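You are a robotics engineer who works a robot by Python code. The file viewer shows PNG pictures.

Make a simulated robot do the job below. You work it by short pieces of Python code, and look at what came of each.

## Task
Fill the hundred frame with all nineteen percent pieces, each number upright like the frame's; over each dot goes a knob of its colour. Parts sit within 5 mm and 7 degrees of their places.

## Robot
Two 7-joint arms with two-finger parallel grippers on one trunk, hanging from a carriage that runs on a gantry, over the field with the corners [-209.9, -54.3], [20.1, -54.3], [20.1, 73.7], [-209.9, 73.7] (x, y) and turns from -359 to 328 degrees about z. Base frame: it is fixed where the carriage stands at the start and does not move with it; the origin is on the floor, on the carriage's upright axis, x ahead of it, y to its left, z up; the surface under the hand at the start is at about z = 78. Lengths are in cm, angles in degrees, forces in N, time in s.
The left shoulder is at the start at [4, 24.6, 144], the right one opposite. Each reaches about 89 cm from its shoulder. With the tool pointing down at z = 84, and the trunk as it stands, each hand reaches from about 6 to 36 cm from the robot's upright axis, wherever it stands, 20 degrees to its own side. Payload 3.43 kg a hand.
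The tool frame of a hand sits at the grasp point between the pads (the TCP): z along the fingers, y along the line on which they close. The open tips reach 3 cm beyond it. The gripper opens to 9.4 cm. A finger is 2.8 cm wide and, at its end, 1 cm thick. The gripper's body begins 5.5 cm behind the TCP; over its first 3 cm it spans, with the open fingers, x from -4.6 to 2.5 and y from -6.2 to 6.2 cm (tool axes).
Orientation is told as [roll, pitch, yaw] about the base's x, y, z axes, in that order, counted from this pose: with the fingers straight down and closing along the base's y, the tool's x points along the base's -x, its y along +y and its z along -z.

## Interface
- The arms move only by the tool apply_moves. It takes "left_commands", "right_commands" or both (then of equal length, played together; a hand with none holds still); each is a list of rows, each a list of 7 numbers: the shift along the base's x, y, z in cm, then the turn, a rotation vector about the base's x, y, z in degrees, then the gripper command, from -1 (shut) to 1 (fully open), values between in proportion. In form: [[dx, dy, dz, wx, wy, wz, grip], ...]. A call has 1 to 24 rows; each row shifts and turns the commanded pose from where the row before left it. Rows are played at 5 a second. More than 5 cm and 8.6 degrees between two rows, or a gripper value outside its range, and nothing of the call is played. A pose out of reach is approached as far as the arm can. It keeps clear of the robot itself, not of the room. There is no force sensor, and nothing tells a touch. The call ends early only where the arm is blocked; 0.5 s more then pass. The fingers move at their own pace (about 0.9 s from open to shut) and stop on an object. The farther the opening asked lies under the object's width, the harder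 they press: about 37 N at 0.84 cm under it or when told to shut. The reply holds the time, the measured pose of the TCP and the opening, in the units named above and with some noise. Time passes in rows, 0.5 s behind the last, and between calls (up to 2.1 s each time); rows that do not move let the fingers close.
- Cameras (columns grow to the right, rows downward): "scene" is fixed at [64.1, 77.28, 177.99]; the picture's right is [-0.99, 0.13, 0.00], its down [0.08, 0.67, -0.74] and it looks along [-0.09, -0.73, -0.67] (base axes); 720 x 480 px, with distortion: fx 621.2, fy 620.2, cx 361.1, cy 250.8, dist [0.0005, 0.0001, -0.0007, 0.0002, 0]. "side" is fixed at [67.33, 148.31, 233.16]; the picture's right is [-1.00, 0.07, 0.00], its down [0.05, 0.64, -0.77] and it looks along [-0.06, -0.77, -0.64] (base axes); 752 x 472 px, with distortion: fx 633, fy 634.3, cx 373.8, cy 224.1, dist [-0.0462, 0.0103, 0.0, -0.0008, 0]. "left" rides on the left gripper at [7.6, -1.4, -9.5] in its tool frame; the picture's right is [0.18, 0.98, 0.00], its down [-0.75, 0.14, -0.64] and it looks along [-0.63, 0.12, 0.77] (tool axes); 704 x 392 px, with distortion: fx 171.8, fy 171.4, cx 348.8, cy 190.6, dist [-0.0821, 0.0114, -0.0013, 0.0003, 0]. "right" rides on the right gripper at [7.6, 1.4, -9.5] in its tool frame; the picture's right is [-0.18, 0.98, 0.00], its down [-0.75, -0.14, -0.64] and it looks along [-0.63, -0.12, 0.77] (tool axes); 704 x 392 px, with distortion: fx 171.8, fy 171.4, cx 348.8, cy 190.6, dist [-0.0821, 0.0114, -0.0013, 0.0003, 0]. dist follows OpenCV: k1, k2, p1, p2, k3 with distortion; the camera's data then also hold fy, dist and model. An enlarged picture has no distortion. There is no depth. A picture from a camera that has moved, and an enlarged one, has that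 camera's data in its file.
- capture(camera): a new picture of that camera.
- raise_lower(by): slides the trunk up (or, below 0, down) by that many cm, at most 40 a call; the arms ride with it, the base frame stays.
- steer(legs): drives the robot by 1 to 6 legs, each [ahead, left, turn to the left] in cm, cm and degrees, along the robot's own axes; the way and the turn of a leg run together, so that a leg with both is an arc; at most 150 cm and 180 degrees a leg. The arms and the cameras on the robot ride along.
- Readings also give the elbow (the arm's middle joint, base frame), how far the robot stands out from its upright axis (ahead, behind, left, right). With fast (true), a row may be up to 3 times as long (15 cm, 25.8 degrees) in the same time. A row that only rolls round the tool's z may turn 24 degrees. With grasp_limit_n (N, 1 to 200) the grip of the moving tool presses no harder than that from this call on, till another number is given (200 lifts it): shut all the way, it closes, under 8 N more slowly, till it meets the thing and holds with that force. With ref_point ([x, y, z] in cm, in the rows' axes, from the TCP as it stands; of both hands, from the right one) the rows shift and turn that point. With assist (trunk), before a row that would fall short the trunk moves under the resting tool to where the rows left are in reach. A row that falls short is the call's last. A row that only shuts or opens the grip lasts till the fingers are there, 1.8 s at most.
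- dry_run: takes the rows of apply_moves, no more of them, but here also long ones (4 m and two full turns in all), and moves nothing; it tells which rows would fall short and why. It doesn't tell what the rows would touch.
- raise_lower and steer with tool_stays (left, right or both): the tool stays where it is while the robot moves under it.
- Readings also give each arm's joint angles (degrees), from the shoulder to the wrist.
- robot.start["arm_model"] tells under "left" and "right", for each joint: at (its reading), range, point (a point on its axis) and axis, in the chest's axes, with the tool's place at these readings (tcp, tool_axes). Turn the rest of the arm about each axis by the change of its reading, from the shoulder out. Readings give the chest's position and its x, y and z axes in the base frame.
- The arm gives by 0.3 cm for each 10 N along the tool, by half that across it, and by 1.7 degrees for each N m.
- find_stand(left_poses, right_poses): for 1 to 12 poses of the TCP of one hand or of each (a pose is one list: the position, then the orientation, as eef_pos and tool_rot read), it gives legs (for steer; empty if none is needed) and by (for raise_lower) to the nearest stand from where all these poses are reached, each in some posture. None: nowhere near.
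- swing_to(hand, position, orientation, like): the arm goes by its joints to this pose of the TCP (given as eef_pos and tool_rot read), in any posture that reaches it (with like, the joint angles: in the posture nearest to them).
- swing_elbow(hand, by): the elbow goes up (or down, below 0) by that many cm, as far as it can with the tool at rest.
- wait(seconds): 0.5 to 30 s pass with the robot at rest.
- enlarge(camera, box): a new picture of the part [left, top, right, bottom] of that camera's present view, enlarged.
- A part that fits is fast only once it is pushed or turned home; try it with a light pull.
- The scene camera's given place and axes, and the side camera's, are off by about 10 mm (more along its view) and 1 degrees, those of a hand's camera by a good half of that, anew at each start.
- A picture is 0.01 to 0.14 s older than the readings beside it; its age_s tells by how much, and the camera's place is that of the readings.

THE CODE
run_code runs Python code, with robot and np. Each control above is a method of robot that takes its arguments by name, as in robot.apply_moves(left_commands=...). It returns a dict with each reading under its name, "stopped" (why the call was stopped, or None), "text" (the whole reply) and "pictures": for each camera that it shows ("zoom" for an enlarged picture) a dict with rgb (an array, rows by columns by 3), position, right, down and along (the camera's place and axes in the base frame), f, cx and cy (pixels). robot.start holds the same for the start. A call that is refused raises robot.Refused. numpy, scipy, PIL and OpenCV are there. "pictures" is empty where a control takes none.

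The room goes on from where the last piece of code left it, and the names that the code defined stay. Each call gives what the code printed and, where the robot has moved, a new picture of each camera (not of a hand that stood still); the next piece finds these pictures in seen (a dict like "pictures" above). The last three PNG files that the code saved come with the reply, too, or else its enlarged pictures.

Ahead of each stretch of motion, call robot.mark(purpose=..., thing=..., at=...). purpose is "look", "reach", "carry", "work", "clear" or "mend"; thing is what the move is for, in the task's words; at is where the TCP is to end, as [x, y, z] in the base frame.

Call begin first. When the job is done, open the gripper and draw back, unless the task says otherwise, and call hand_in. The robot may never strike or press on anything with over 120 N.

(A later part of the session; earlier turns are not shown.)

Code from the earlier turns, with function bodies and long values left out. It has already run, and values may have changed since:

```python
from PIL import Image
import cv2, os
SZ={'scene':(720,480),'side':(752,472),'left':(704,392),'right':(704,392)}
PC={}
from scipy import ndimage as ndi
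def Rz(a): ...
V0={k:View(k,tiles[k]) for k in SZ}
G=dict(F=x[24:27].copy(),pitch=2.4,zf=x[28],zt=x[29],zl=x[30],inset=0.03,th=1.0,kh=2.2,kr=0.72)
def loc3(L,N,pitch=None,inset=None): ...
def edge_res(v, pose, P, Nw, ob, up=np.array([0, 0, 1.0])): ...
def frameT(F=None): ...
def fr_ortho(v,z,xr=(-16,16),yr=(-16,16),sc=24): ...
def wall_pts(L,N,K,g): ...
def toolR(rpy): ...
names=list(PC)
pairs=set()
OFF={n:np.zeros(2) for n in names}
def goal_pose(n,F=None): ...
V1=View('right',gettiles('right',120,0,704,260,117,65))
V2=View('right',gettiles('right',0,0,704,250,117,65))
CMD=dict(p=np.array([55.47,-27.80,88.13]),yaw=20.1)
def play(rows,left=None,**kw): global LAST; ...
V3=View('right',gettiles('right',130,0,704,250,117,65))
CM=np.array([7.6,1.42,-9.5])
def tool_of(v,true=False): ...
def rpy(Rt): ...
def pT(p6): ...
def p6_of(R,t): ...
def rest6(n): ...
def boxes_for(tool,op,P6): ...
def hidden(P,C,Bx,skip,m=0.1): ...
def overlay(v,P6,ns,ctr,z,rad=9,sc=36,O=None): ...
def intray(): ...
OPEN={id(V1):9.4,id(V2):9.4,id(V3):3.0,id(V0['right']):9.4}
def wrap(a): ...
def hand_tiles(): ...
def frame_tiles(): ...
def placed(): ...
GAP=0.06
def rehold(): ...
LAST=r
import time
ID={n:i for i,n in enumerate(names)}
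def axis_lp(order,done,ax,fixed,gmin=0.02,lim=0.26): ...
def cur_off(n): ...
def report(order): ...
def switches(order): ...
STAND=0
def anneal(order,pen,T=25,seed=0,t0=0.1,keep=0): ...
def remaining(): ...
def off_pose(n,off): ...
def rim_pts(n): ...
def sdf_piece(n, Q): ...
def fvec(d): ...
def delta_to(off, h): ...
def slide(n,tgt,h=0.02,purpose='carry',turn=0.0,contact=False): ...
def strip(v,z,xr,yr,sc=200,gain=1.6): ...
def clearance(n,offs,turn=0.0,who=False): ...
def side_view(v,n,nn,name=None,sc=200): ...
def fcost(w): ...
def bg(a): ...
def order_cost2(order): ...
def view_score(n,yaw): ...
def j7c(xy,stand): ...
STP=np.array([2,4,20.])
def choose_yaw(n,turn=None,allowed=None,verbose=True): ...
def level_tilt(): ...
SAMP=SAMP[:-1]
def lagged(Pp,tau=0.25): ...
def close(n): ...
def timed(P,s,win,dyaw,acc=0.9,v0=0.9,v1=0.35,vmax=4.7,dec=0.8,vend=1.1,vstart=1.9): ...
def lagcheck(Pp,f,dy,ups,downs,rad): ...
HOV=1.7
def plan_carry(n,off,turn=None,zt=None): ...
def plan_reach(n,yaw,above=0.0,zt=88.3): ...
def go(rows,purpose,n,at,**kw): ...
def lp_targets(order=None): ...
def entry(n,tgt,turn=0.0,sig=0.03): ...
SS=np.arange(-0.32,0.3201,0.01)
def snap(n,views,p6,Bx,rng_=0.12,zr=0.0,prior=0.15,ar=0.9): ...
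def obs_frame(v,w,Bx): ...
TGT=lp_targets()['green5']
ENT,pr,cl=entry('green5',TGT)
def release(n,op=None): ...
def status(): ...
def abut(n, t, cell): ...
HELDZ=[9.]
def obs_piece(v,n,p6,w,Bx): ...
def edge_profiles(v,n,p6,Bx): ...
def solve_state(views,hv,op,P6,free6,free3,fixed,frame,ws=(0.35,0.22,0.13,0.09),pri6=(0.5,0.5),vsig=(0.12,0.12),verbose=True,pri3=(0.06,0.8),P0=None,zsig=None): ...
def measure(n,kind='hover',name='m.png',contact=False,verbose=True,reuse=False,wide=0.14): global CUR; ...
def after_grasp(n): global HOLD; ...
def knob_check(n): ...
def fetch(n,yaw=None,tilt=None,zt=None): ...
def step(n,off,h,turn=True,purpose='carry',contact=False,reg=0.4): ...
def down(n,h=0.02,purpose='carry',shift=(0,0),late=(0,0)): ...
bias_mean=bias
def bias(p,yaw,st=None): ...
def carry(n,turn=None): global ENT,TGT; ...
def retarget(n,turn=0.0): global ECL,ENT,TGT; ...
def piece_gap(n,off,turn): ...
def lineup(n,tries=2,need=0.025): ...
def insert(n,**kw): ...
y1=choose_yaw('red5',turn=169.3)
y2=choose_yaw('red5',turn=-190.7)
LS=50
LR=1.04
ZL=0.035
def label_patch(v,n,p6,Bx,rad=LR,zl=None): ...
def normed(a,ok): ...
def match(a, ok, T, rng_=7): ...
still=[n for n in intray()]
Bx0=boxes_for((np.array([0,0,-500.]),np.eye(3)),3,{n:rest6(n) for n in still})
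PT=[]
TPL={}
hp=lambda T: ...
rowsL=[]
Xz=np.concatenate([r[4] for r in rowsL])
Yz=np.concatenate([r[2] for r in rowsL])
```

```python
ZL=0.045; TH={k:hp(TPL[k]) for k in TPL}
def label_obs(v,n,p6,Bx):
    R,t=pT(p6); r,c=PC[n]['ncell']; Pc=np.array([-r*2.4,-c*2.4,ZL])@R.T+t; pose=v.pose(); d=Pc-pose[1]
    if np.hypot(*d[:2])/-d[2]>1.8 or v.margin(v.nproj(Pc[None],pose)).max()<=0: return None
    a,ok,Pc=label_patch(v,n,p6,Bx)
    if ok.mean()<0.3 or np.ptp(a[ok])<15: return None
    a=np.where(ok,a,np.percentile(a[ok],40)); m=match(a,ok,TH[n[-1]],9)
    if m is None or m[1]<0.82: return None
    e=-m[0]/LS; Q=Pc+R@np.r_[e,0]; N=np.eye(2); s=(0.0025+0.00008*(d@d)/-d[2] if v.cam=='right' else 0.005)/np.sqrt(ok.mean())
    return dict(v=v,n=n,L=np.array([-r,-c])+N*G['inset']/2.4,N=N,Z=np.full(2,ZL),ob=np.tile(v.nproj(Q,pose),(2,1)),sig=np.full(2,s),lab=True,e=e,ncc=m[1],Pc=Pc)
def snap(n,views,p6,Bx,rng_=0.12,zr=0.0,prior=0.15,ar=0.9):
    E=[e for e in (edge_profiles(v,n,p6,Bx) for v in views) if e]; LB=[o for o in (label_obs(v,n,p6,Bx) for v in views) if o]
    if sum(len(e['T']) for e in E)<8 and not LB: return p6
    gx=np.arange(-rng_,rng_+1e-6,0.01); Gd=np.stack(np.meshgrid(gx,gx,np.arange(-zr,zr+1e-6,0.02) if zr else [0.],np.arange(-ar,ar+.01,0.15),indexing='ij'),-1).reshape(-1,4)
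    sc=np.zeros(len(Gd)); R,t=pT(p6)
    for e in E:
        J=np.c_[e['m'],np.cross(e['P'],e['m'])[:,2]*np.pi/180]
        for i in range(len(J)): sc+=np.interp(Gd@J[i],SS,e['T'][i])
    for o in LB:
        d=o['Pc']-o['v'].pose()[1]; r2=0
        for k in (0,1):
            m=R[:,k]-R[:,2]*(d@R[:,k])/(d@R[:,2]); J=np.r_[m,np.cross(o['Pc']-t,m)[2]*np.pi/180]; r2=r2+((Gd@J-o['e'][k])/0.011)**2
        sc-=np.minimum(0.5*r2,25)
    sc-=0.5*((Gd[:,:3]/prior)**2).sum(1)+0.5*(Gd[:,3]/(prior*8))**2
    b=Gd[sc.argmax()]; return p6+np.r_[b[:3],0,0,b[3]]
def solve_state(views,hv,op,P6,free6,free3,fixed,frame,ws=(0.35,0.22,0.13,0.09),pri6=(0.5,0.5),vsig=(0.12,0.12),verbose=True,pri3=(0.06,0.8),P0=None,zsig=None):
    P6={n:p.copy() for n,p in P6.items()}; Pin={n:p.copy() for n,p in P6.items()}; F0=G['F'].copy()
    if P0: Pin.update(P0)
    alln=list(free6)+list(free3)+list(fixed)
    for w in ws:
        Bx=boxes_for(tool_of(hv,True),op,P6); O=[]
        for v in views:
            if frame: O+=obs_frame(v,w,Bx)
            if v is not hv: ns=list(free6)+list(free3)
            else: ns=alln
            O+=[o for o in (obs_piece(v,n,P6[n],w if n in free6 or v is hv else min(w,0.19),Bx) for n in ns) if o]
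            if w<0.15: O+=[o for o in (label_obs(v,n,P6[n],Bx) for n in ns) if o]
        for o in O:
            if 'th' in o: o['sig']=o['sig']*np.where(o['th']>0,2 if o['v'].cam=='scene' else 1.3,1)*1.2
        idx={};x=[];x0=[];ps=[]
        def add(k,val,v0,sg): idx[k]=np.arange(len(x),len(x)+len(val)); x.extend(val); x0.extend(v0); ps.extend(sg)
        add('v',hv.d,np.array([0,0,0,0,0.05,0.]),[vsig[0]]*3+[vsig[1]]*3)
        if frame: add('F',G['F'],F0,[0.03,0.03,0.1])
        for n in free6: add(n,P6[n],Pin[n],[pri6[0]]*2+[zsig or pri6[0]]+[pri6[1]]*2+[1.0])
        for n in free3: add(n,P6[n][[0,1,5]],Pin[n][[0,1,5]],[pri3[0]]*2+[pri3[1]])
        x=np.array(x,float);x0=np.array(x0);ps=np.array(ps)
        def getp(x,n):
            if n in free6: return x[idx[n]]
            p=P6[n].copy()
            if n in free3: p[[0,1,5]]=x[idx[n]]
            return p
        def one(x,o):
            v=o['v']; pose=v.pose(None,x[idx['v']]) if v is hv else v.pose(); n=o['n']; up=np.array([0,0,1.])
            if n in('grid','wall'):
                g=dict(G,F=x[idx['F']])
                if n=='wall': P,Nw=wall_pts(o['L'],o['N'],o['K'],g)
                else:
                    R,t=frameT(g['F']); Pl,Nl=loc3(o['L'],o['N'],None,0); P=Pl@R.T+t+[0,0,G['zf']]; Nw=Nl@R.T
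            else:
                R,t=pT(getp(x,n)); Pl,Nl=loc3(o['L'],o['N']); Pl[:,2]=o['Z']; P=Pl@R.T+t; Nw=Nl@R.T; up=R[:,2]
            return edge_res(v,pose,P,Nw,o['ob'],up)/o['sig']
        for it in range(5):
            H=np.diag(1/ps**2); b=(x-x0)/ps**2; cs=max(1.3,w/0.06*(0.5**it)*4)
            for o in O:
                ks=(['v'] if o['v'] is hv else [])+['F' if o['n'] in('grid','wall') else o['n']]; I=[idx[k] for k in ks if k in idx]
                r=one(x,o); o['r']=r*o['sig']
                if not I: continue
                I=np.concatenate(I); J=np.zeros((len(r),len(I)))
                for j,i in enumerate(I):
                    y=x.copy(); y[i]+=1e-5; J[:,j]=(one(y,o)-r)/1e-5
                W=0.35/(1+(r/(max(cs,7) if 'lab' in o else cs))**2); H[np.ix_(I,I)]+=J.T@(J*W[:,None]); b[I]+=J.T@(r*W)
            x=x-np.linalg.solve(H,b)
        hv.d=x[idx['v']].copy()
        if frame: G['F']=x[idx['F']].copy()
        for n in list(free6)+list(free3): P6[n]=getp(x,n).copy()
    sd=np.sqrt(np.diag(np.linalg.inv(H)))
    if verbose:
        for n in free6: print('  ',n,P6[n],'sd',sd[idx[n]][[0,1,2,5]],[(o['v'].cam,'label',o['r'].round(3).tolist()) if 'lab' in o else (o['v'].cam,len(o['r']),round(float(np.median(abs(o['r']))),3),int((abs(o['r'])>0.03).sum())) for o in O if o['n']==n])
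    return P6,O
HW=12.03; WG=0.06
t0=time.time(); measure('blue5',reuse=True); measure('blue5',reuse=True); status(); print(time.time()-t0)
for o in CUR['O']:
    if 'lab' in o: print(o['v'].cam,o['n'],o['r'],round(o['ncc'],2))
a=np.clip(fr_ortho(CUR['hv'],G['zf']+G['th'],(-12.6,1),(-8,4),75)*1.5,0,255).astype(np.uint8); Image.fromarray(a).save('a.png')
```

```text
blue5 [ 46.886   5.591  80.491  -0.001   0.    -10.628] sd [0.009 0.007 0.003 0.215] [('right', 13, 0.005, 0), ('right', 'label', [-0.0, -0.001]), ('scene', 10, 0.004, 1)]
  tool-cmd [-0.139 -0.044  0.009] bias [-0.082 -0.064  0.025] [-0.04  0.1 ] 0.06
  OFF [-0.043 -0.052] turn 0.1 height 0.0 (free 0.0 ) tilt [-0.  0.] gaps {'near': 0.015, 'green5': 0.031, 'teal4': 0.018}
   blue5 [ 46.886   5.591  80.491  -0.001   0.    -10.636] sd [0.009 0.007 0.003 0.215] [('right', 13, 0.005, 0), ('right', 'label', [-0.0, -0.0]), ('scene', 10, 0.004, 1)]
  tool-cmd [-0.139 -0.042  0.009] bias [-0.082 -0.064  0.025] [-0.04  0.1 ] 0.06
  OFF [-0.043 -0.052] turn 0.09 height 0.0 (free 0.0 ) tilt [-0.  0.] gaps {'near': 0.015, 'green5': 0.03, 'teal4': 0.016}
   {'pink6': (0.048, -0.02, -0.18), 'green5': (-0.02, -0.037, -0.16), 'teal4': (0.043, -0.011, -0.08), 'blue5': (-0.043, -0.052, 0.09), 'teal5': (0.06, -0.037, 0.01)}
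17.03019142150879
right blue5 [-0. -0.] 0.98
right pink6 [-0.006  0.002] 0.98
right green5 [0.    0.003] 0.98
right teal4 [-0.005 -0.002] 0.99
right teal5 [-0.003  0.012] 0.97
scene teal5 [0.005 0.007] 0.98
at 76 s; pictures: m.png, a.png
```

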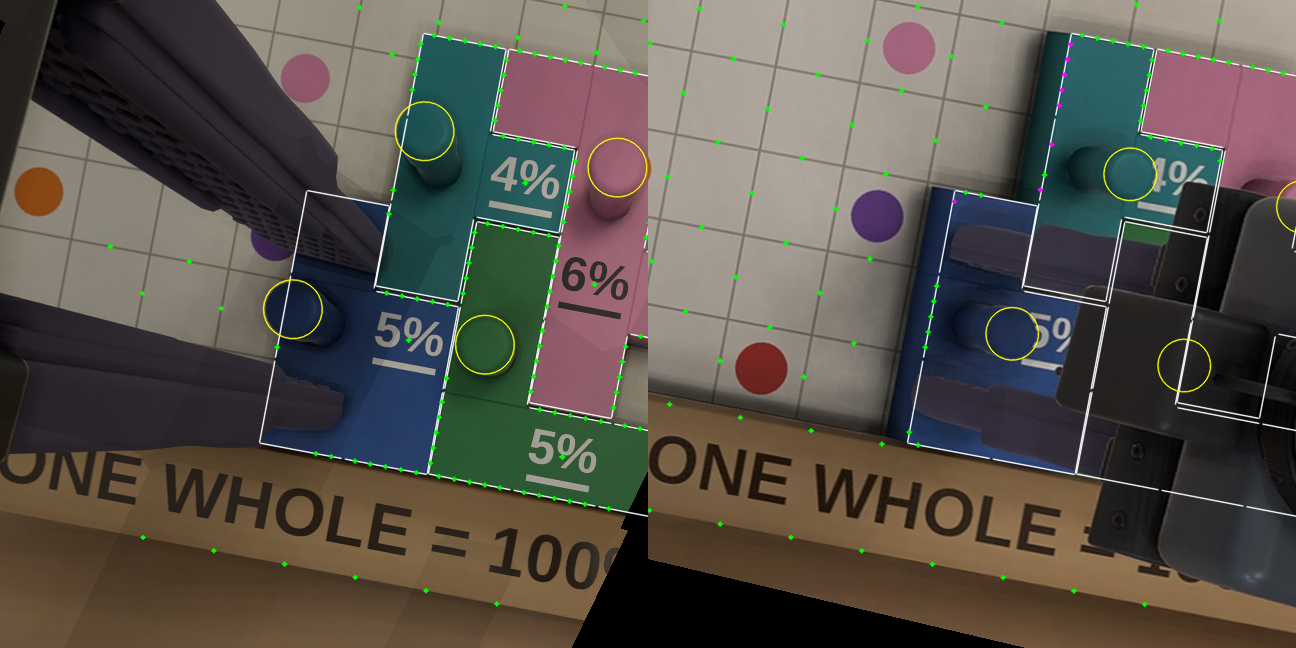

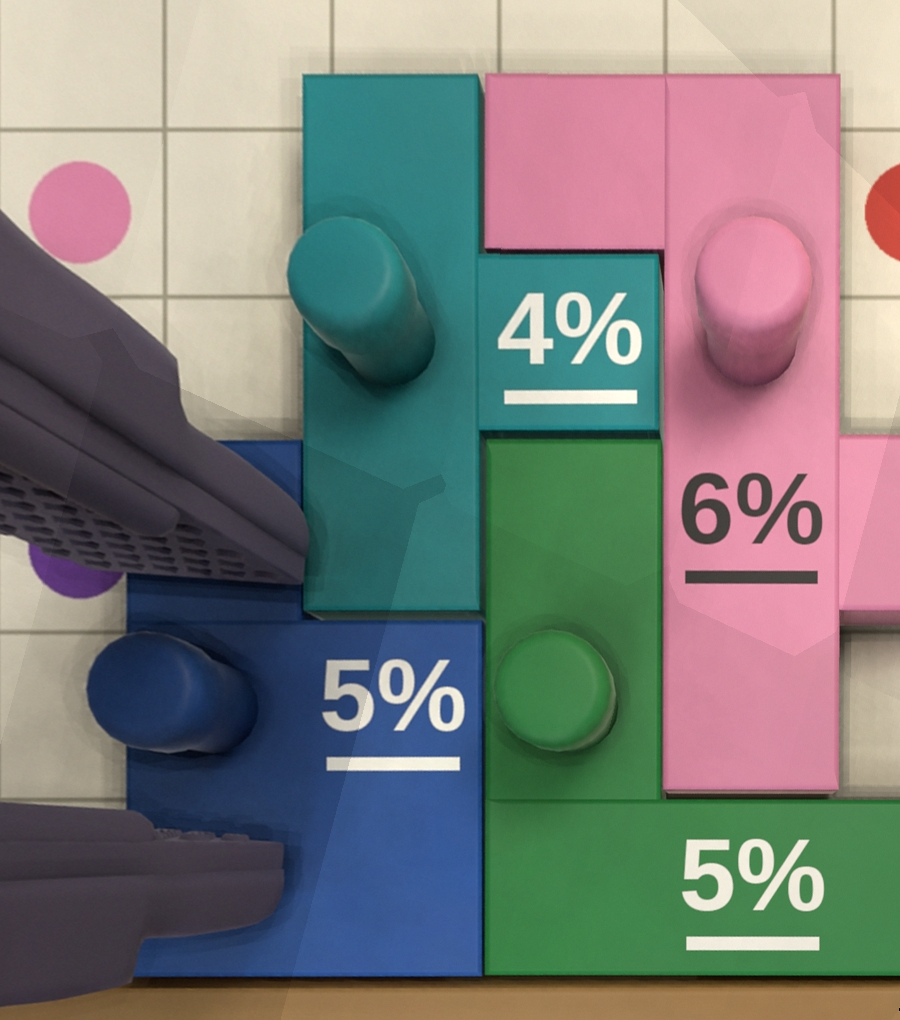

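```python
for n in names: OFF[n][:]=0
PA={ax:[(ID[a],ID[b],WG if 'W' in a+b else GAP) for a,b,x_ in pairs if x_==ax] for ax in (0,1)}
def bg(a): return WG+0.05 if a[0]=='W' else GAP
CACHE={}; GM=0.03
def label_seen(n,yaw):
    gp=goal_pose(n); p6=np.r_[gp[:2],G['zf']+G['th']+1.2,0,0,gp[2]]; Rt=toolR([0,0,yaw]); t=p6[:3]+[0,0,3.4]; R,tp=pT(p6)
    Bx=boxes_for((t,Rt),1.3,{n:p6}); r,c=PC[n]['ncell']; g=np.linspace(-1,1,9); X,Y=np.meshgrid(g,g); P=np.c_[X.ravel()-r*2.4,Y.ravel()-c*2.4,np.full(81,.05)]@R.T+tp
    return 1-hidden(P,t+Rt@CM,Bx,(n,'s'),0.2).mean(),1-hidden(P,V0['scene'].pose()[1],Bx,(n,),0.2).mean()
def choose_yaw(n,turn=None,allowed=None,verbose=True):
    dy=wrap(G['F'][2]-PC[n]['pose'][2]) if turn is None else turn
    c1,_=j7c(PC[n]['pose'][:2],STP); c2,_=j7c(goal_pose(n)[:2],STP); out=[]
    for yp in range(0,330,15):
        yk=yp-dy
        if abs(c2-yp)>145 or abs(c1-yk)>145: continue
        if allowed and not allowed(yk,yp): continue
        s=view_score(n,yp); a,b=label_seen(n,yp)
        out.append((s+0.00005*max(0,abs(yk-CMD['yaw'])-50)+0.012*(1-min(a/0.6,1))+0.004*(1-min(b/0.6,1)),round(yk),yp,round(float(s),3),round(float(a),1),round(float(b),1)))
    out.sort()
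    if verbose: print('c',round(c1),round(c2),[o[1:] for o in out[:8]])
    return out[0][1]
def order_cost(order):
    done=placed(); return sum(axis_lp(order,done,ax,{ID[n]:round(float(cur_off(n)[ax]),3) for n in done},gmin=0.025)[0] for ax in (0,1))
o0=remaining(); print(order_cost2(o0)); b=anneal(o0,0.3,40,seed=3); print(b[0],switches(b[1]),order_cost2(b[1])); report(b[1]); print(); report(o0)
print(choose_yaw('red5',turn=169.3))
```

```text
3.737978971717708
3.665063988322681 2 3.065063988322681
   red6 [ 0.04  -0.077] [9.0, 9.0]
   purple5 [0.04 0.04] [9.0, 9.0]
   red5 [-0.04  -0.011] [9.0, 0.22]
   purple6 [-0.08  -0.051] [9.0, 9.0]
   orange6 [-0.08 -0.  ] [9.0, 0.22]
   teal6 [ 0.04 -0.  ] [9.0, 0.24]
   yellow5 [-0.   -0.04] [0.19, 0.13]
   yellow6 [ 0.08  -0.037] [9.0, 0.12]
   red4 [ 0.008 -0.037] [9.0, 0.14]
   pink5 [-0.12 -0.  ] [9.0, 9.0]
   orange5 [ 0.04 -0.  ] [0.28, 0.2]
   green6 [ 0.008 -0.   ] [0.15, 0.12]
   blue4 [-0. -0.] [0.17, 0.12]
   blue6 [-0. -0.] [0.24, 0.16]

   red5 [-0.04  -0.011] [9.0, 0.22]
   purple5 [0.04 0.04] [9.0, 9.0]
   red4 [ 0.02 -0.  ] [9.0, 0.15]
   green6 [ 0.008 -0.037] [9.0, 9.0]
   blue6 [-0.    0.04] [9.0, 9.0]
   orange5 [-0.    -0.037] [9.0, 0.2]
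   pink5 [ 0.04 -0.  ] [9.0, 0.17]
   teal6 [-0. -0.] [0.16, 0.2]
   blue4 [-0.    -0.037] [0.16, 0.12]
   yellow5 [-0. -0.] [0.16, 0.13]
   yellow6 [-0.    -0.037] [0.17, 0.12]
   red6 [-0. -0.] [0.17, 0.12]
   orange6 [-0.    0.04] [0.16, 9.0]
   purple6 [-0. -0.] [0.2, 0.17]
c 93 186 [(71, 240, 0.013, 0.8, 0.9), (56, 225, 0.014, 0.7, 0.8), (41, 210, 0.014, 0.6, 0.7), (86, 255, 0.018, 0.9, 0.6), (26, 195, 0.015, 0.4, 0.7), (131, 300, 0.023, 0.7, 0.7), (101, 270, 0.022, 0.9, 0.4), (11, 180, 0.015, 0.2, 0.7)]
71
at 76 s; pictures: none, as the robot has not moved
```

```python
YR=8.4
def timed(P,s,win,dyaw,acc=0.9,v0=0.9,v1=0.35,vmax=4.7,dec=0.8,vend=1.1,vstart=1.9):
    L=s[-1]; S=np.linspace(0,L,800); Pp=np.c_[[np.interp(S,s,P[:,i]) for i in range(3)]].T
    u=np.clip((S-win[0])/max(win[1]-win[0],1e-6),0,1); e=0.12
    g=np.minimum(1,np.minimum(u,1-u)/e); f=np.cumsum(g); f=f/f[-1]
    v=np.minimum(vmax,np.minimum(np.sqrt(v0**2+2*acc*S),np.sqrt(v1**2+2*dec*(L-S))))
    v=np.minimum(v,np.sqrt(vend**2+2*dec*np.maximum(win[1]-S,0))); v=np.minimum(v,np.sqrt(vstart**2+2*acc*1.2*np.maximum(S-win[0],0)))
    dt=np.maximum(np.diff(S)/v[1:],abs(dyaw)*np.diff(f)/YR); T=np.r_[0,np.cumsum(dt)]; n=int(np.ceil(T[-1]))
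    tt=np.linspace(0,T[-1],n+1)
    return np.c_[[np.interp(tt,T,Pp[:,i]) for i in range(3)]].T,np.interp(tt,T,f)
fetch('red5',71)
YR=13.
try: carry('red5',169.3)
except robot.Refused as e:
    print('refused:',e); YR=8.4; carry('red5',169.3)
```

```text
rows 20 lag [0.11 0.19]
yaw 71
t 79.9 stopped None pos [66.03, -46.68, 82.84] rot [0.2, -0.1, 71.2] open 3.17 q [77.6, 61.1, -121.3, 42.0, -54.7, 25.4, 29.8] chest [1.98, 3.93, 127.92]
   rows 20 cmd [ 65.952 -46.621  82.871] 71.0 err [ 0.08 -0.06 -0.03]
  knob in the tool [-0.131 -0.081  3.38 ] edge points 36
t 81.3 stopped None pos [66.04, -46.68, 82.83] rot [0.2, -0.1, 71.2] open 1.25 q [77.6, 61.0, -121.3, 42.0, -54.7, 25.4, 29.8] chest [1.98, 3.93, 127.92]
   rows 1 cmd [ 65.952 -46.621  82.871] 71.0 err [ 0.09 -0.06 -0.04]
   red5 [ 65.924 -46.583  79.496  -0.01   -0.004 179.878] sd [0.006 0.01  0.003 0.089] [('right', 31, 0.007, 0), ('right', 'label', [0.003, 0.002]), ('scene', 25, 0.008, 1)]
  moved by grasp [-0.019  0.005 -0.058] in hand [-0.121 -0.049  3.369] tool-cmd [-0.11  -0.064 -0.006] [ 0.083 -0.051] 0.08 ref pts 74
rows 22 lag [0.   0.09 0.29]
refused: row 5 steps farther than a row can; nothing moved
rows 28 lag [0.   0.11 0.28]
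t 86.7 stopped None pos [46.47, 9.0, 89.62] rot [-0.1, -0.1, -121.5] open 1.25 q [95.4, 22.1, -119.1, 103.8, -62.5, -1.1, -48.4] chest [1.98, 3.97, 128.05]
   rows 24 cmd [46.327  9.07  89.534] 238.83 err [ 0.14 -0.07  0.09]
t 88.0 stopped None pos [45.58, 11.04, 85.69] rot [-0.2, 0.1, -120.0] open 1.25 q [90.6, 17.4, -120.3, 98.0, -60.0, -3.3, -50.4] chest [1.98, 4.0, 128.05]
   rows 4 cmd [45.655 10.976 85.525] 240.4 err [-0.08  0.06  0.16]
   red5 [ 45.414  10.965  82.243  -0.321   0.279 -10.893] sd [0.008 0.008 0.01  0.123] [('right', 31, 0.005, 0), ('right', 'label', [0.007, -0.008]), ('scene', 19, 0.017, 7), ('scene', 'label', [-0.013, 0.02])]
  shifted green5 [-0.005 -0.034] -0.17
  shifted blue5 [ 0.007 -0.049] 0.01
  slip in hand [-0.001  0.002 -0.015 -0.484  0.154  0.303]
  tool-cmd [-0.135  0.067  0.106] bias [-0.067 -0.116  0.035] [-0.1   0.02] -0.39
  OFF [-0.089  0.151] turn -0.16 height 1.753 (free 1.69 ) tilt [-0.32  0.28] gaps {'near': -0.039, 'left': -0.094, 'blue5': 0.302}
  LP axis 1 needs gap 0.02
target [-0.03  -0.012] entry [ 0.02 -0.03] p 0.994 clear 0.08
at 88 s; pictures: scene, right, side, g.png, m.png
```

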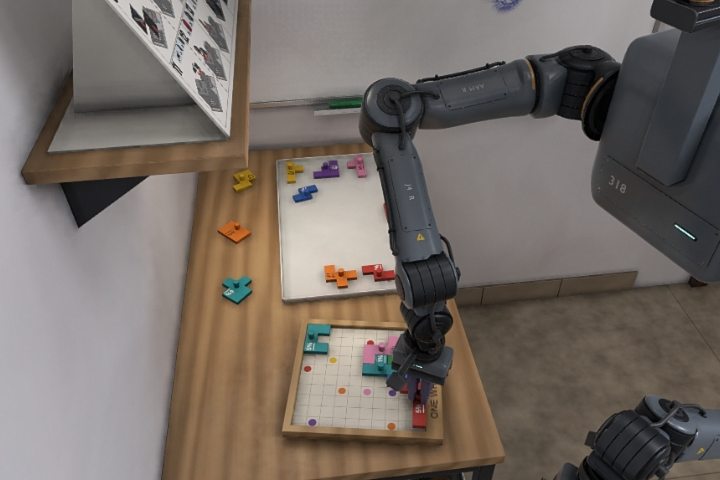

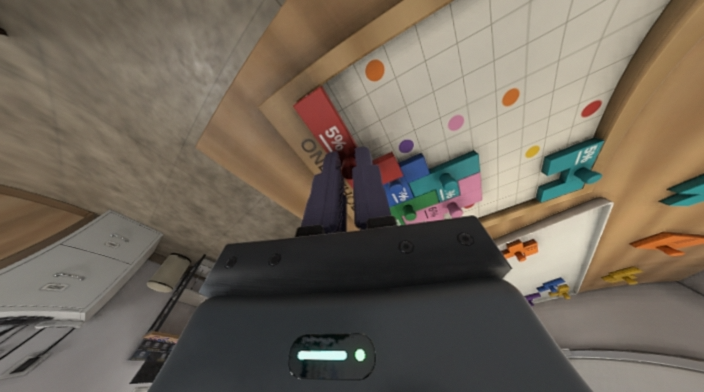

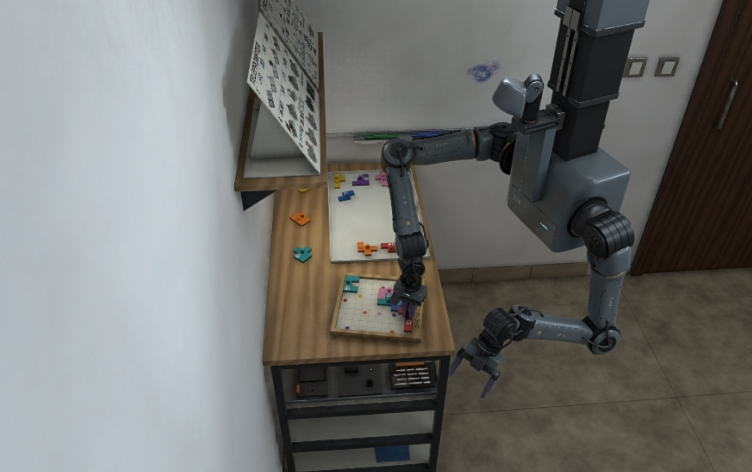

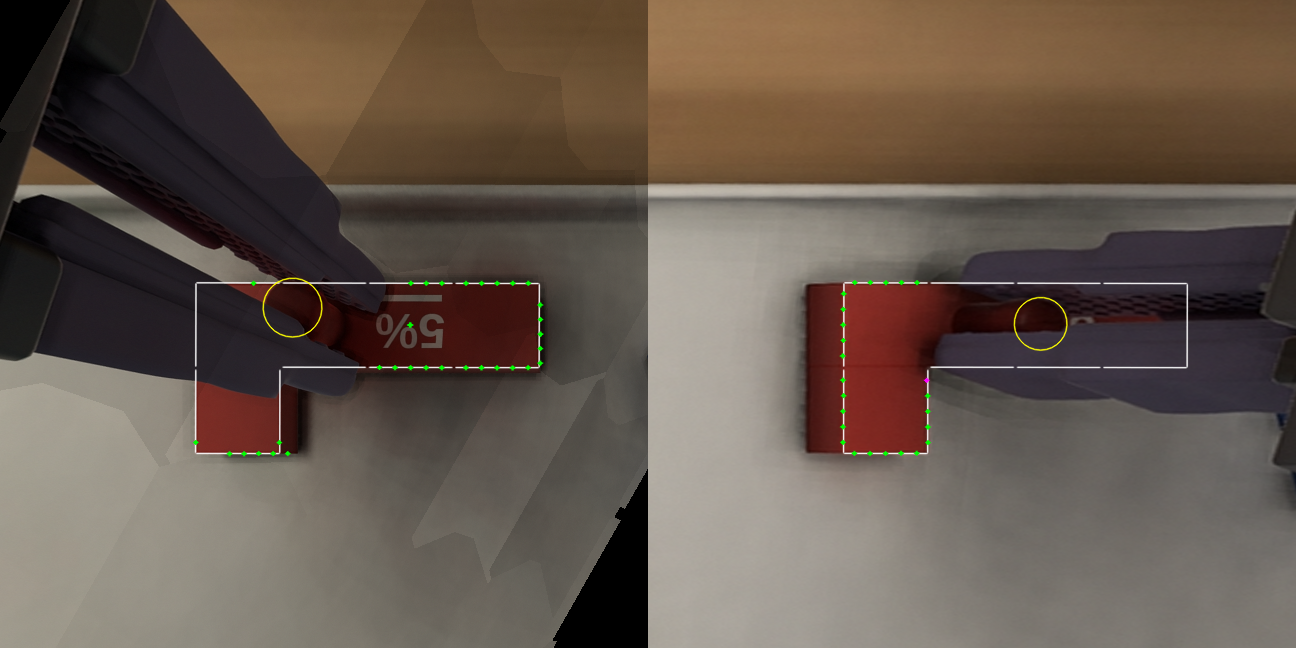

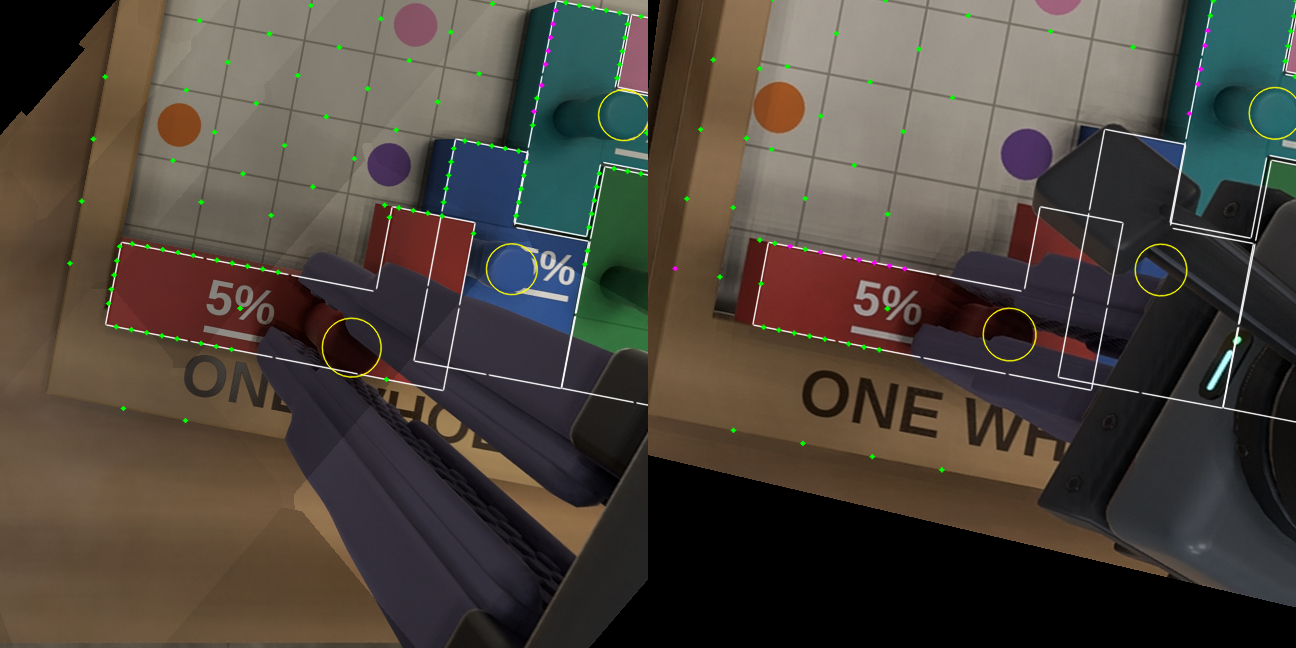

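```python
import inspect
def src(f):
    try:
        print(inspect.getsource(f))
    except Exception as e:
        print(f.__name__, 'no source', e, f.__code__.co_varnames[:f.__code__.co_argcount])
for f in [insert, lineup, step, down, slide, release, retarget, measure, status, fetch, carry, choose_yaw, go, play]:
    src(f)
print(PC['green5'].keys())
print({k:v for k,v in CUR.items() if k in ('off','turn','h','zfree')})
print(CMD)
```

```text
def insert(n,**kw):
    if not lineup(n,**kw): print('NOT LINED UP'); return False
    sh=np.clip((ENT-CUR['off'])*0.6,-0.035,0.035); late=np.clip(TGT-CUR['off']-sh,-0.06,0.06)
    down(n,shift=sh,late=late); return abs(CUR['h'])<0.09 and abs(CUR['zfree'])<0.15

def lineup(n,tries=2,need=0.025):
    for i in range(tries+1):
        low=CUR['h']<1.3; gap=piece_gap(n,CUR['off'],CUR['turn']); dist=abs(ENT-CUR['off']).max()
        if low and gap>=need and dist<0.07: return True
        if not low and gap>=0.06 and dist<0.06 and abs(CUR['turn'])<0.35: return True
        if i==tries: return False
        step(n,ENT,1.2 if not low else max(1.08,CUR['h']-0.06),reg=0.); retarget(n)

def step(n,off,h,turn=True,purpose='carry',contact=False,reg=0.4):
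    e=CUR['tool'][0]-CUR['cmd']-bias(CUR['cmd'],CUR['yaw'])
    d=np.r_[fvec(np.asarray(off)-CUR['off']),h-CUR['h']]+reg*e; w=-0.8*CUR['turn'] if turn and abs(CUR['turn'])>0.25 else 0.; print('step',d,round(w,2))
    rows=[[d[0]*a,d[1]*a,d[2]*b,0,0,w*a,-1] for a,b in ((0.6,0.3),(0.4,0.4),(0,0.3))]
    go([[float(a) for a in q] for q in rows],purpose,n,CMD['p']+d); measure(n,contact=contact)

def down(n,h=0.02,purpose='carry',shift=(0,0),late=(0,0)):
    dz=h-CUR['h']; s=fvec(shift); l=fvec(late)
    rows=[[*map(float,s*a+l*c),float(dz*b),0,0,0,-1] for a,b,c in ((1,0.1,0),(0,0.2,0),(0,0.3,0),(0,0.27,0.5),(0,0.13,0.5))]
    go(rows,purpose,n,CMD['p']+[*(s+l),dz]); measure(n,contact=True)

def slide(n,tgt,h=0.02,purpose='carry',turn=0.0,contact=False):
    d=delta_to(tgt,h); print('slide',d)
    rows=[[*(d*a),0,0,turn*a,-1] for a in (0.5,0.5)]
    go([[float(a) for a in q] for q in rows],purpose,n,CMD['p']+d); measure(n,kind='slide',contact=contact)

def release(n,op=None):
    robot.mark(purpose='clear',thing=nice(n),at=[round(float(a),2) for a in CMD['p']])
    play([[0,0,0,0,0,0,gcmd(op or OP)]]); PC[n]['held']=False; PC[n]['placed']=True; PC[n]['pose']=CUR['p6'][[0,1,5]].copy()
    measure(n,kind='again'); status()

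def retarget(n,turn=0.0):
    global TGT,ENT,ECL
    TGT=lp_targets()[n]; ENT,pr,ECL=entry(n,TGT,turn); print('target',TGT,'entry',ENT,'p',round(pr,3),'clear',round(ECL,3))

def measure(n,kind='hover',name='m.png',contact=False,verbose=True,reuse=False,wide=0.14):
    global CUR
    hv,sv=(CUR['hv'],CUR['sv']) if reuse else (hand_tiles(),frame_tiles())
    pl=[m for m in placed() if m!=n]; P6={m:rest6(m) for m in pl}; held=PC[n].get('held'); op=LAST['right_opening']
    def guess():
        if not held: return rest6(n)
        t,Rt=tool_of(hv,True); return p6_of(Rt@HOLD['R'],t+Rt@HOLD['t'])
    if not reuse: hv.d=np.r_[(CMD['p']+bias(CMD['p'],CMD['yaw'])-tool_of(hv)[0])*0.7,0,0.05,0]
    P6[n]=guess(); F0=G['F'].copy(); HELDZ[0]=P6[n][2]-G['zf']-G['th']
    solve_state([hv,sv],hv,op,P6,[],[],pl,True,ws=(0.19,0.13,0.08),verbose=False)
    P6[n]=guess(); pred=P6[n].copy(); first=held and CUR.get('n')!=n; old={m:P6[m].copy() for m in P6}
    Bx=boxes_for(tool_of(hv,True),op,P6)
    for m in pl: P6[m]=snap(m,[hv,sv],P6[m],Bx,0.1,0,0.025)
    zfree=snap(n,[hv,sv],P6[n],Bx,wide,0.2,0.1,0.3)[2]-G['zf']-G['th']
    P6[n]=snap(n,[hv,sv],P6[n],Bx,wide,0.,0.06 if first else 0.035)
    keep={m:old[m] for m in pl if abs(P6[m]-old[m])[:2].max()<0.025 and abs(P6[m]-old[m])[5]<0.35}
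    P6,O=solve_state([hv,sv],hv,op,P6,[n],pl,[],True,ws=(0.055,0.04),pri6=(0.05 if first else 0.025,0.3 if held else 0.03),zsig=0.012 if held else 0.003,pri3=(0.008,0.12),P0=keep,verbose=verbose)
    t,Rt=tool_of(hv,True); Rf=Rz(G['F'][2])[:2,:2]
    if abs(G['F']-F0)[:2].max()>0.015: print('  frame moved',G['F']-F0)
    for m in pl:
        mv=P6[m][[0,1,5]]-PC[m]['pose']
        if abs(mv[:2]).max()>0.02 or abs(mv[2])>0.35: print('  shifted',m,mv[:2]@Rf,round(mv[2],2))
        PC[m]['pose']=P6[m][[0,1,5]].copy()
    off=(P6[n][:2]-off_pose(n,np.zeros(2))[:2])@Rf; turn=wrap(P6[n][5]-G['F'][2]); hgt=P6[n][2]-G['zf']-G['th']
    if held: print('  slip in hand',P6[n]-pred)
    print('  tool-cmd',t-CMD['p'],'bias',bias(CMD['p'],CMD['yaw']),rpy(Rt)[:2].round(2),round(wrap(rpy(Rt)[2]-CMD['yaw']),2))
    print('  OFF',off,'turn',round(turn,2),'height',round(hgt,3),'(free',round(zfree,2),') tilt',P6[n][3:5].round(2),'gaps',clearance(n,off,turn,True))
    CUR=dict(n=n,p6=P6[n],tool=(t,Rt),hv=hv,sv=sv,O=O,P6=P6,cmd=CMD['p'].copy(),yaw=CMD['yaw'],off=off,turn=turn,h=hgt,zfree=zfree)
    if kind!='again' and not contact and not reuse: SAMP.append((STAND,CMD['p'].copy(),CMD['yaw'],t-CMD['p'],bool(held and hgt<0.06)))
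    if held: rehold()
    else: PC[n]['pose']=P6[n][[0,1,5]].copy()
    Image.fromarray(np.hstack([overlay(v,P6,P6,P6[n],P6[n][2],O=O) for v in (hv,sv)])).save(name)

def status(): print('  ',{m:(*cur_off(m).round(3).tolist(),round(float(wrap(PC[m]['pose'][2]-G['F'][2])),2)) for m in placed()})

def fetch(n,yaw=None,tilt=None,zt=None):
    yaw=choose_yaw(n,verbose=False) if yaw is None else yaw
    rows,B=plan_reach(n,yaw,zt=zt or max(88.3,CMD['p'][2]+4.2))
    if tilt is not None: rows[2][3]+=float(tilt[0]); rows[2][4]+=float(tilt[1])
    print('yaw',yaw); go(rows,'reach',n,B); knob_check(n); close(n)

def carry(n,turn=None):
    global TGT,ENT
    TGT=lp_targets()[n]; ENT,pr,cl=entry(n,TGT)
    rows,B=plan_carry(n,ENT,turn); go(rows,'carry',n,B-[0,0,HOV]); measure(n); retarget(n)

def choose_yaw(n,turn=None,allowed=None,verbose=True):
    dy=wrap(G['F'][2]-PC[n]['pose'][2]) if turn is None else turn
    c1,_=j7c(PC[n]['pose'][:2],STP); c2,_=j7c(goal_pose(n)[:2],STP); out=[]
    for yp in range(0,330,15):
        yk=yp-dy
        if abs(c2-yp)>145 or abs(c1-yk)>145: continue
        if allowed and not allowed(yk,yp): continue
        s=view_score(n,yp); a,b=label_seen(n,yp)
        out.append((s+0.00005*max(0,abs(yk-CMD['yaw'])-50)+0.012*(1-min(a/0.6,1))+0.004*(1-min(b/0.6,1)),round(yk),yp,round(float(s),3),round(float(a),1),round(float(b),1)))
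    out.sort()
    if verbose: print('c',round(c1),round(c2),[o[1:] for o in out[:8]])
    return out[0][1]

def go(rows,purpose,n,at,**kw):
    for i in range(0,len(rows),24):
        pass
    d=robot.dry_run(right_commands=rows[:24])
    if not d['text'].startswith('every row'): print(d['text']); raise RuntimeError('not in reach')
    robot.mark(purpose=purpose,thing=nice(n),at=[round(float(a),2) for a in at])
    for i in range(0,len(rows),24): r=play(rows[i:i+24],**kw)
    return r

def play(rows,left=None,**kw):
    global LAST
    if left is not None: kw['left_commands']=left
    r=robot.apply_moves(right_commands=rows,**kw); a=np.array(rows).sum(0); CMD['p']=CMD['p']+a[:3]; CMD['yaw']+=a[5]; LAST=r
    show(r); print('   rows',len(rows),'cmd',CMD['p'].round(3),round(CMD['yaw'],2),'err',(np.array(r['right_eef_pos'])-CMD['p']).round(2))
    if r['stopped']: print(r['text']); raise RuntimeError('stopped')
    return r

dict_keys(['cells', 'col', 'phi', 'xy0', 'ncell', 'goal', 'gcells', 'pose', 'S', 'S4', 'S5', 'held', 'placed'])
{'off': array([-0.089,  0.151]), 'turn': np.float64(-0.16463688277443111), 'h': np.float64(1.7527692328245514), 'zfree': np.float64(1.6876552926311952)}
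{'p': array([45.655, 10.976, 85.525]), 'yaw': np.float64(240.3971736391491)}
at 88 s; pictures: none, as the robot has not moved
```

```python
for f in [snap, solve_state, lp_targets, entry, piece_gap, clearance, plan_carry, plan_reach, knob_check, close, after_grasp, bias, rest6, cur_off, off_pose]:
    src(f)
status()
```

```text
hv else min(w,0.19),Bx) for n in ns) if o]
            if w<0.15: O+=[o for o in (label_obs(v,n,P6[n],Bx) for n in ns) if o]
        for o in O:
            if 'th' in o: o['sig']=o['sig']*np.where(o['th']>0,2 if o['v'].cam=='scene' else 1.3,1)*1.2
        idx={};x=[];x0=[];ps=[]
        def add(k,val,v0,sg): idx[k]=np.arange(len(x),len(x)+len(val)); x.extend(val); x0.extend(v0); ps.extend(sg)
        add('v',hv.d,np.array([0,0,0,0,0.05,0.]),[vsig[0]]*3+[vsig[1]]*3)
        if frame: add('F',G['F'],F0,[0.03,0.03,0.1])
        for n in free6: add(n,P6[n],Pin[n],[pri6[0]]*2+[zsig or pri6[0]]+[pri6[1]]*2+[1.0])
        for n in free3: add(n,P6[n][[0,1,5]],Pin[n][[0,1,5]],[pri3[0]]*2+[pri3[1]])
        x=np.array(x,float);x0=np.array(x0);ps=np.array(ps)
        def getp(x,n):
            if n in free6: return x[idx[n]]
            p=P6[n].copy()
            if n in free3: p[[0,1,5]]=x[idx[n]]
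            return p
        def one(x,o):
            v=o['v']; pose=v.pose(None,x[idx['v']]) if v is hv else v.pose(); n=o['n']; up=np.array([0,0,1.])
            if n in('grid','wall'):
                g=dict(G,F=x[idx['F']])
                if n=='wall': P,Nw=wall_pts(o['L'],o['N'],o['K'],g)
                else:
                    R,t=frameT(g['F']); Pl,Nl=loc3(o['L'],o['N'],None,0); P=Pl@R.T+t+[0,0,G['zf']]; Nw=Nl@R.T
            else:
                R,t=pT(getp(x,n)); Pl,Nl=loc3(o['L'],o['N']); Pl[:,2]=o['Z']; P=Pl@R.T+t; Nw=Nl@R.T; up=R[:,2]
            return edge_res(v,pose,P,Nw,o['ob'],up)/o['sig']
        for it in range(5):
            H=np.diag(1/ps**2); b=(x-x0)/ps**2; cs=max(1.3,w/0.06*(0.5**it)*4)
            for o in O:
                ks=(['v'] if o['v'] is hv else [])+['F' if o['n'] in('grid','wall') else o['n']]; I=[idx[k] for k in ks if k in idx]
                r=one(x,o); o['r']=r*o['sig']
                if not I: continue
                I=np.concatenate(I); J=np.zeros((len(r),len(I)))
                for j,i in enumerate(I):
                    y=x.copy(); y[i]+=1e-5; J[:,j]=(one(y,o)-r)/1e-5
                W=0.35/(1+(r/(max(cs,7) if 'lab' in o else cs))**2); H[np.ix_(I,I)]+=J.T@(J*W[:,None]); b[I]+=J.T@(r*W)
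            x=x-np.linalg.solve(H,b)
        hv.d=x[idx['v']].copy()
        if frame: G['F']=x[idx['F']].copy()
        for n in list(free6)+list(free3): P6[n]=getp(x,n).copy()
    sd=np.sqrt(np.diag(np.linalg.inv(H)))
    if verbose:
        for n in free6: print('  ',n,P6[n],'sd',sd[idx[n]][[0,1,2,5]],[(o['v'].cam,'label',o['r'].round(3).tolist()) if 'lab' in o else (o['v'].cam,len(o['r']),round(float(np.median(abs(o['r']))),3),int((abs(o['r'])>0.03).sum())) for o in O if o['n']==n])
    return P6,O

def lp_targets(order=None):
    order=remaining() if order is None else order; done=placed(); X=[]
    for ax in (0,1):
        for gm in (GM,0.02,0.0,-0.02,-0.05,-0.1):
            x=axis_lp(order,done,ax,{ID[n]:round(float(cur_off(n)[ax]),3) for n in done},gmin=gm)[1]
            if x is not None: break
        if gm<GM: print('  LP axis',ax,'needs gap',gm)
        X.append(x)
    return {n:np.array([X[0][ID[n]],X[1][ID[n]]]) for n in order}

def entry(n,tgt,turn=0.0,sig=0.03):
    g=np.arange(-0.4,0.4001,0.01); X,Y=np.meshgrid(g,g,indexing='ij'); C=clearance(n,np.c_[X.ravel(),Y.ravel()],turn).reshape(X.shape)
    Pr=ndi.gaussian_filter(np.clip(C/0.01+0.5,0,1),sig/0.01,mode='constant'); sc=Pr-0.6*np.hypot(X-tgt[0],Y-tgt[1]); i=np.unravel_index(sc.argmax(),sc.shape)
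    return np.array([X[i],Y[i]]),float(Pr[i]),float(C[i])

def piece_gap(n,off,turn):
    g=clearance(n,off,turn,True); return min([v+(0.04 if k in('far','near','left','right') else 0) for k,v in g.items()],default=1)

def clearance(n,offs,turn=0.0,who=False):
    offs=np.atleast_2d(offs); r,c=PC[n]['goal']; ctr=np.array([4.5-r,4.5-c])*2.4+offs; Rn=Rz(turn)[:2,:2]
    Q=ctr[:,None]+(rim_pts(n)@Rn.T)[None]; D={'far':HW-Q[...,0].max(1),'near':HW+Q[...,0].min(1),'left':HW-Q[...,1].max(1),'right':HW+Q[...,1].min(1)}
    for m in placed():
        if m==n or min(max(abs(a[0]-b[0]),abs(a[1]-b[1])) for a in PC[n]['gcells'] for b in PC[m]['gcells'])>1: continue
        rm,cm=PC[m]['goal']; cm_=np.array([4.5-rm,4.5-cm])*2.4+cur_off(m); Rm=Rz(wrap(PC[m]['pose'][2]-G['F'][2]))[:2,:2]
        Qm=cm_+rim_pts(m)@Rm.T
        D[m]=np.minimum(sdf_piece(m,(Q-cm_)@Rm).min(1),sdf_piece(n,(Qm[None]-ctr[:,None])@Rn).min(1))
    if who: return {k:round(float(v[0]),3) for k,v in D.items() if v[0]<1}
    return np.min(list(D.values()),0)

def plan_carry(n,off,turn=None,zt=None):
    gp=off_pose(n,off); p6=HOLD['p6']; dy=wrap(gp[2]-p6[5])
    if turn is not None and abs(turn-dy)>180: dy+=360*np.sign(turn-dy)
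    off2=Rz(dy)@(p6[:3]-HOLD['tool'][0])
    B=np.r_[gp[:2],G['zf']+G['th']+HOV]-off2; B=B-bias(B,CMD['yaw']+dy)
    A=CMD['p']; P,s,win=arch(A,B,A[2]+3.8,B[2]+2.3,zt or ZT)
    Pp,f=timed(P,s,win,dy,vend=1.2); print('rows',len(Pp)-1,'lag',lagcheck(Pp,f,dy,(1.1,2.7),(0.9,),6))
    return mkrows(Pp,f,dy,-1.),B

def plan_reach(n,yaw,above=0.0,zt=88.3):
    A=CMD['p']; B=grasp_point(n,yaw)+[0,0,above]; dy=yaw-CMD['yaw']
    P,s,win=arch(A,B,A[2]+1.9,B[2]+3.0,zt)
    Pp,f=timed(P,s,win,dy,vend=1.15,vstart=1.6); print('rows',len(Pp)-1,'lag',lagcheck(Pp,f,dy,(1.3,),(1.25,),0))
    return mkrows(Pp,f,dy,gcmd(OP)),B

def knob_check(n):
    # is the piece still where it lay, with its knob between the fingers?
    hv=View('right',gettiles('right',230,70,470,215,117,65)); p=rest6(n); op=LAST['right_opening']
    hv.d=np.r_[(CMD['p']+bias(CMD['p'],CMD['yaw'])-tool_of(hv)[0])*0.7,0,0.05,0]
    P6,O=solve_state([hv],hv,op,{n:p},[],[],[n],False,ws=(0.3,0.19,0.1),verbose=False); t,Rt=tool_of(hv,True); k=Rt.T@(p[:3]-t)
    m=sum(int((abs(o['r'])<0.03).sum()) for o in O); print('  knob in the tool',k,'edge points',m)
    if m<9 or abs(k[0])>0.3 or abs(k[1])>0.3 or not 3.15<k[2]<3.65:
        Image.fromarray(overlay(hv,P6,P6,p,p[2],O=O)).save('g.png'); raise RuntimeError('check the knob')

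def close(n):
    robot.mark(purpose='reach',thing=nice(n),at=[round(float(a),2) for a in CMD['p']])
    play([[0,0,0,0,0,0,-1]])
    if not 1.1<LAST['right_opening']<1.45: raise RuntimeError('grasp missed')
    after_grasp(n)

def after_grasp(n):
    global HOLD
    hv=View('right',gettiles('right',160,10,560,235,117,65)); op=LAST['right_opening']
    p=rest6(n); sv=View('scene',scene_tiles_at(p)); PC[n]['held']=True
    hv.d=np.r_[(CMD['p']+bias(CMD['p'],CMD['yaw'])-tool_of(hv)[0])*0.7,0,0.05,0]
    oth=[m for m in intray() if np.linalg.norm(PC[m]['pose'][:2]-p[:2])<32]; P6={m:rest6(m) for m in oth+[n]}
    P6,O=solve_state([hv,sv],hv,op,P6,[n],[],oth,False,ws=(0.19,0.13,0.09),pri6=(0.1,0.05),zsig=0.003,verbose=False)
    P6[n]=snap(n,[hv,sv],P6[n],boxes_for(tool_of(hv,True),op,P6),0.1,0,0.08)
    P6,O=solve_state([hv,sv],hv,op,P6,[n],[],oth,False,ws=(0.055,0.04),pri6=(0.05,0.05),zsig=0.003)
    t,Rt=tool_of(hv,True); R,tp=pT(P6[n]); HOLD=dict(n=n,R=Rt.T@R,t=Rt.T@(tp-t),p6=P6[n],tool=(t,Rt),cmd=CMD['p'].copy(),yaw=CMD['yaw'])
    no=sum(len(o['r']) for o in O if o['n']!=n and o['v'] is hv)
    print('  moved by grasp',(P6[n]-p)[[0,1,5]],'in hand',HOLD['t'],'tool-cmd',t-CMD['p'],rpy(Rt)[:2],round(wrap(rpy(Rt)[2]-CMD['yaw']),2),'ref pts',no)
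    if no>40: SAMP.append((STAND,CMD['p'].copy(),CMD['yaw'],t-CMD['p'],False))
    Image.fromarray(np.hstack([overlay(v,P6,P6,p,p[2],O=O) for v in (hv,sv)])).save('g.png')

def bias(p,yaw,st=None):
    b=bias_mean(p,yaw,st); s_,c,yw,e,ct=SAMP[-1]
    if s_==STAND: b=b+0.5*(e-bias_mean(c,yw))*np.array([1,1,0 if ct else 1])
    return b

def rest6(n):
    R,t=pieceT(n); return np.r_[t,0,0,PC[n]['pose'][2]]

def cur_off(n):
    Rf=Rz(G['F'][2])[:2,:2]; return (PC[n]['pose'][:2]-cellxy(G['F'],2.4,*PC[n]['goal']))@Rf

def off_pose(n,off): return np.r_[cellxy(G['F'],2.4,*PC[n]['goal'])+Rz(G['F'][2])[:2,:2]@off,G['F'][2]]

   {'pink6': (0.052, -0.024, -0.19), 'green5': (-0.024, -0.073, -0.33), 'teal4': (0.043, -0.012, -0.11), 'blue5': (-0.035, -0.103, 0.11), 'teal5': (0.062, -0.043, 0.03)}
at 88 s; pictures: none, as the robot has not moved
```

View /tmp/m.png

```text
The path /tmp/m.png does not exist. Please provide a valid path.
```

```python
import os
print(os.getcwd())
for m,(a,b,c) in dict(pink6=(0.048,-0.020,-0.18),green5=(-0.020,-0.037,-0.16),teal4=(0.043,-0.011,-0.08),blue5=(-0.043,-0.052,0.09),teal5=(0.06,-0.037,0.01)).items():
    PC[m]['pose']=np.r_[off_pose(m,np.array([a,b]))[:2],G['F'][2]+c]
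def measure(n,kind='hover',name='m.png',contact=False,verbose=True,reuse=False,wide=0.14):
    global CUR
    hv,sv=(CUR['hv'],CUR['sv']) if reuse else (hand_tiles(),frame_tiles())
    pl=[m for m in placed() if m!=n]; P6={m:rest6(m) for m in pl}; held=PC[n].get('held'); op=LAST['right_opening']
    def guess():
        if not held: return rest6(n)
        t,Rt=tool_of(hv,True); return p6_of(Rt@HOLD['R'],t+Rt@HOLD['t'])
    if not reuse: hv.d=np.r_[(CMD['p']+bias(CMD['p'],CMD['yaw'])-tool_of(hv)[0])*0.7,0,0.05,0]
    P6[n]=guess(); F0=G['F'].copy(); HELDZ[0]=P6[n][2]-G['zf']-G['th']
    solve_state([hv,sv],hv,op,P6,[],[],pl,True,ws=(0.19,0.13,0.08),verbose=False)
    P6[n]=guess(); pred=P6[n].copy(); first=held and CUR.get('n')!=n; old={m:P6[m].copy() for m in P6}
    Bx=boxes_for(tool_of(hv,True),op,P6)
    lab={m:[o for o in (label_obs(v,m,P6[m],Bx) for v in (hv,sv)) if o] for m in pl}
    for m in pl:
        if lab[m]: P6[m]=snap(m,[hv,sv],P6[m],Bx,0.1,0,0.025)
    zfree=snap(n,[hv,sv],P6[n],Bx,wide,0.2,0.1,0.3)[2]-G['zf']-G['th']
    P6[n]=snap(n,[hv,sv],P6[n],Bx,wide,0.,0.06 if first else 0.035)
    keep={m:old[m] for m in pl if abs(P6[m]-old[m])[:2].max()<0.025 and abs(P6[m]-old[m])[5]<0.35}
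    fr=[m for m in pl if lab[m]]; fx=[m for m in pl if not lab[m]]
    P6,O=solve_state([hv,sv],hv,op,P6,[n],fr,fx,True,ws=(0.055,0.04),pri6=(0.05 if first else 0.025,0.3 if held else 0.03),zsig=0.012 if held else 0.003,pri3=(0.008,0.12),P0=keep,verbose=verbose)
    t,Rt=tool_of(hv,True); Rf=Rz(G['F'][2])[:2,:2]
    if abs(G['F']-F0)[:2].max()>0.015: print('  frame moved',G['F']-F0)
    for m in fr:
        mv=P6[m][[0,1,5]]-PC[m]['pose']
        if abs(mv[:2]).max()>0.02 or abs(mv[2])>0.35: print('  shifted',m,mv[:2]@Rf,round(mv[2],2),[(o['v'].cam,o['e'].round(3).tolist()) for o in lab[m]])
        PC[m]['pose']=P6[m][[0,1,5]].copy()
    if fx and verbose: print('  no number seen of',fx)
    off=(P6[n][:2]-off_pose(n,np.zeros(2))[:2])@Rf; turn=wrap(P6[n][5]-G['F'][2]); hgt=P6[n][2]-G['zf']-G['th']
    if held: print('  slip in hand',P6[n]-pred)
    print('  tool-cmd',t-CMD['p'],'bias',bias(CMD['p'],CMD['yaw']),rpy(Rt)[:2].round(2),round(wrap(rpy(Rt)[2]-CMD['yaw']),2))
    print('  OFF',off,'turn',round(turn,2),'height',round(hgt,3),'(free',round(zfree,2),') tilt',P6[n][3:5].round(2),'gaps',clearance(n,off,turn,True))
    CUR=dict(n=n,p6=P6[n],tool=(t,Rt),hv=hv,sv=sv,O=O,P6=P6,cmd=CMD['p'].copy(),yaw=CMD['yaw'],off=off,turn=turn,h=hgt,zfree=zfree)
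    if kind!='again' and not contact and not reuse: SAMP.append((STAND,CMD['p'].copy(),CMD['yaw'],t-CMD['p'],bool(held and hgt<0.06)))
    if held: rehold()
    else: PC[n]['pose']=P6[n][[0,1,5]].copy()
    Image.fromarray(np.hstack([overlay(v,P6,P6,P6[n],P6[n][2],O=O) for v in (hv,sv)])).save(name)
measure('red5',kind='again'); status(); retarget('red5')
```

```text
/workdir/runs/start0
   red5 [ 45.411  10.957  82.231  -0.511   0.4   -10.826] sd [0.007 0.007 0.01  0.121] [('right', 31, 0.006, 0), ('right', 'label', [0.006, -0.008]), ('scene', 19, 0.022, 6), ('scene', 'label', [-0.009, 0.013])]
  no number seen of ['pink6', 'green5', 'blue5']
  slip in hand [-0.005 -0.004 -0.007 -0.187  0.126  0.064]
  tool-cmd [-0.134  0.066  0.106] bias [-0.099  0.014  0.08 ] [-0.1   0.01] -0.39
  OFF [-0.09   0.143] turn -0.1 height 1.74 (free 1.71 ) tilt [-0.51  0.4 ] gaps {'near': -0.037, 'left': -0.085, 'blue5': 0.247}
   {'pink6': (0.048, -0.02, -0.18), 'green5': (-0.02, -0.037, -0.16), 'teal4': (0.043, -0.011, -0.12), 'blue5': (-0.043, -0.052, 0.09), 'teal5': (0.062, -0.042, 0.03)}
target [-0.03  -0.011] entry [ 0.02 -0.02] p 0.99 clear 0.08
at 88 s; pictures: m.png
```

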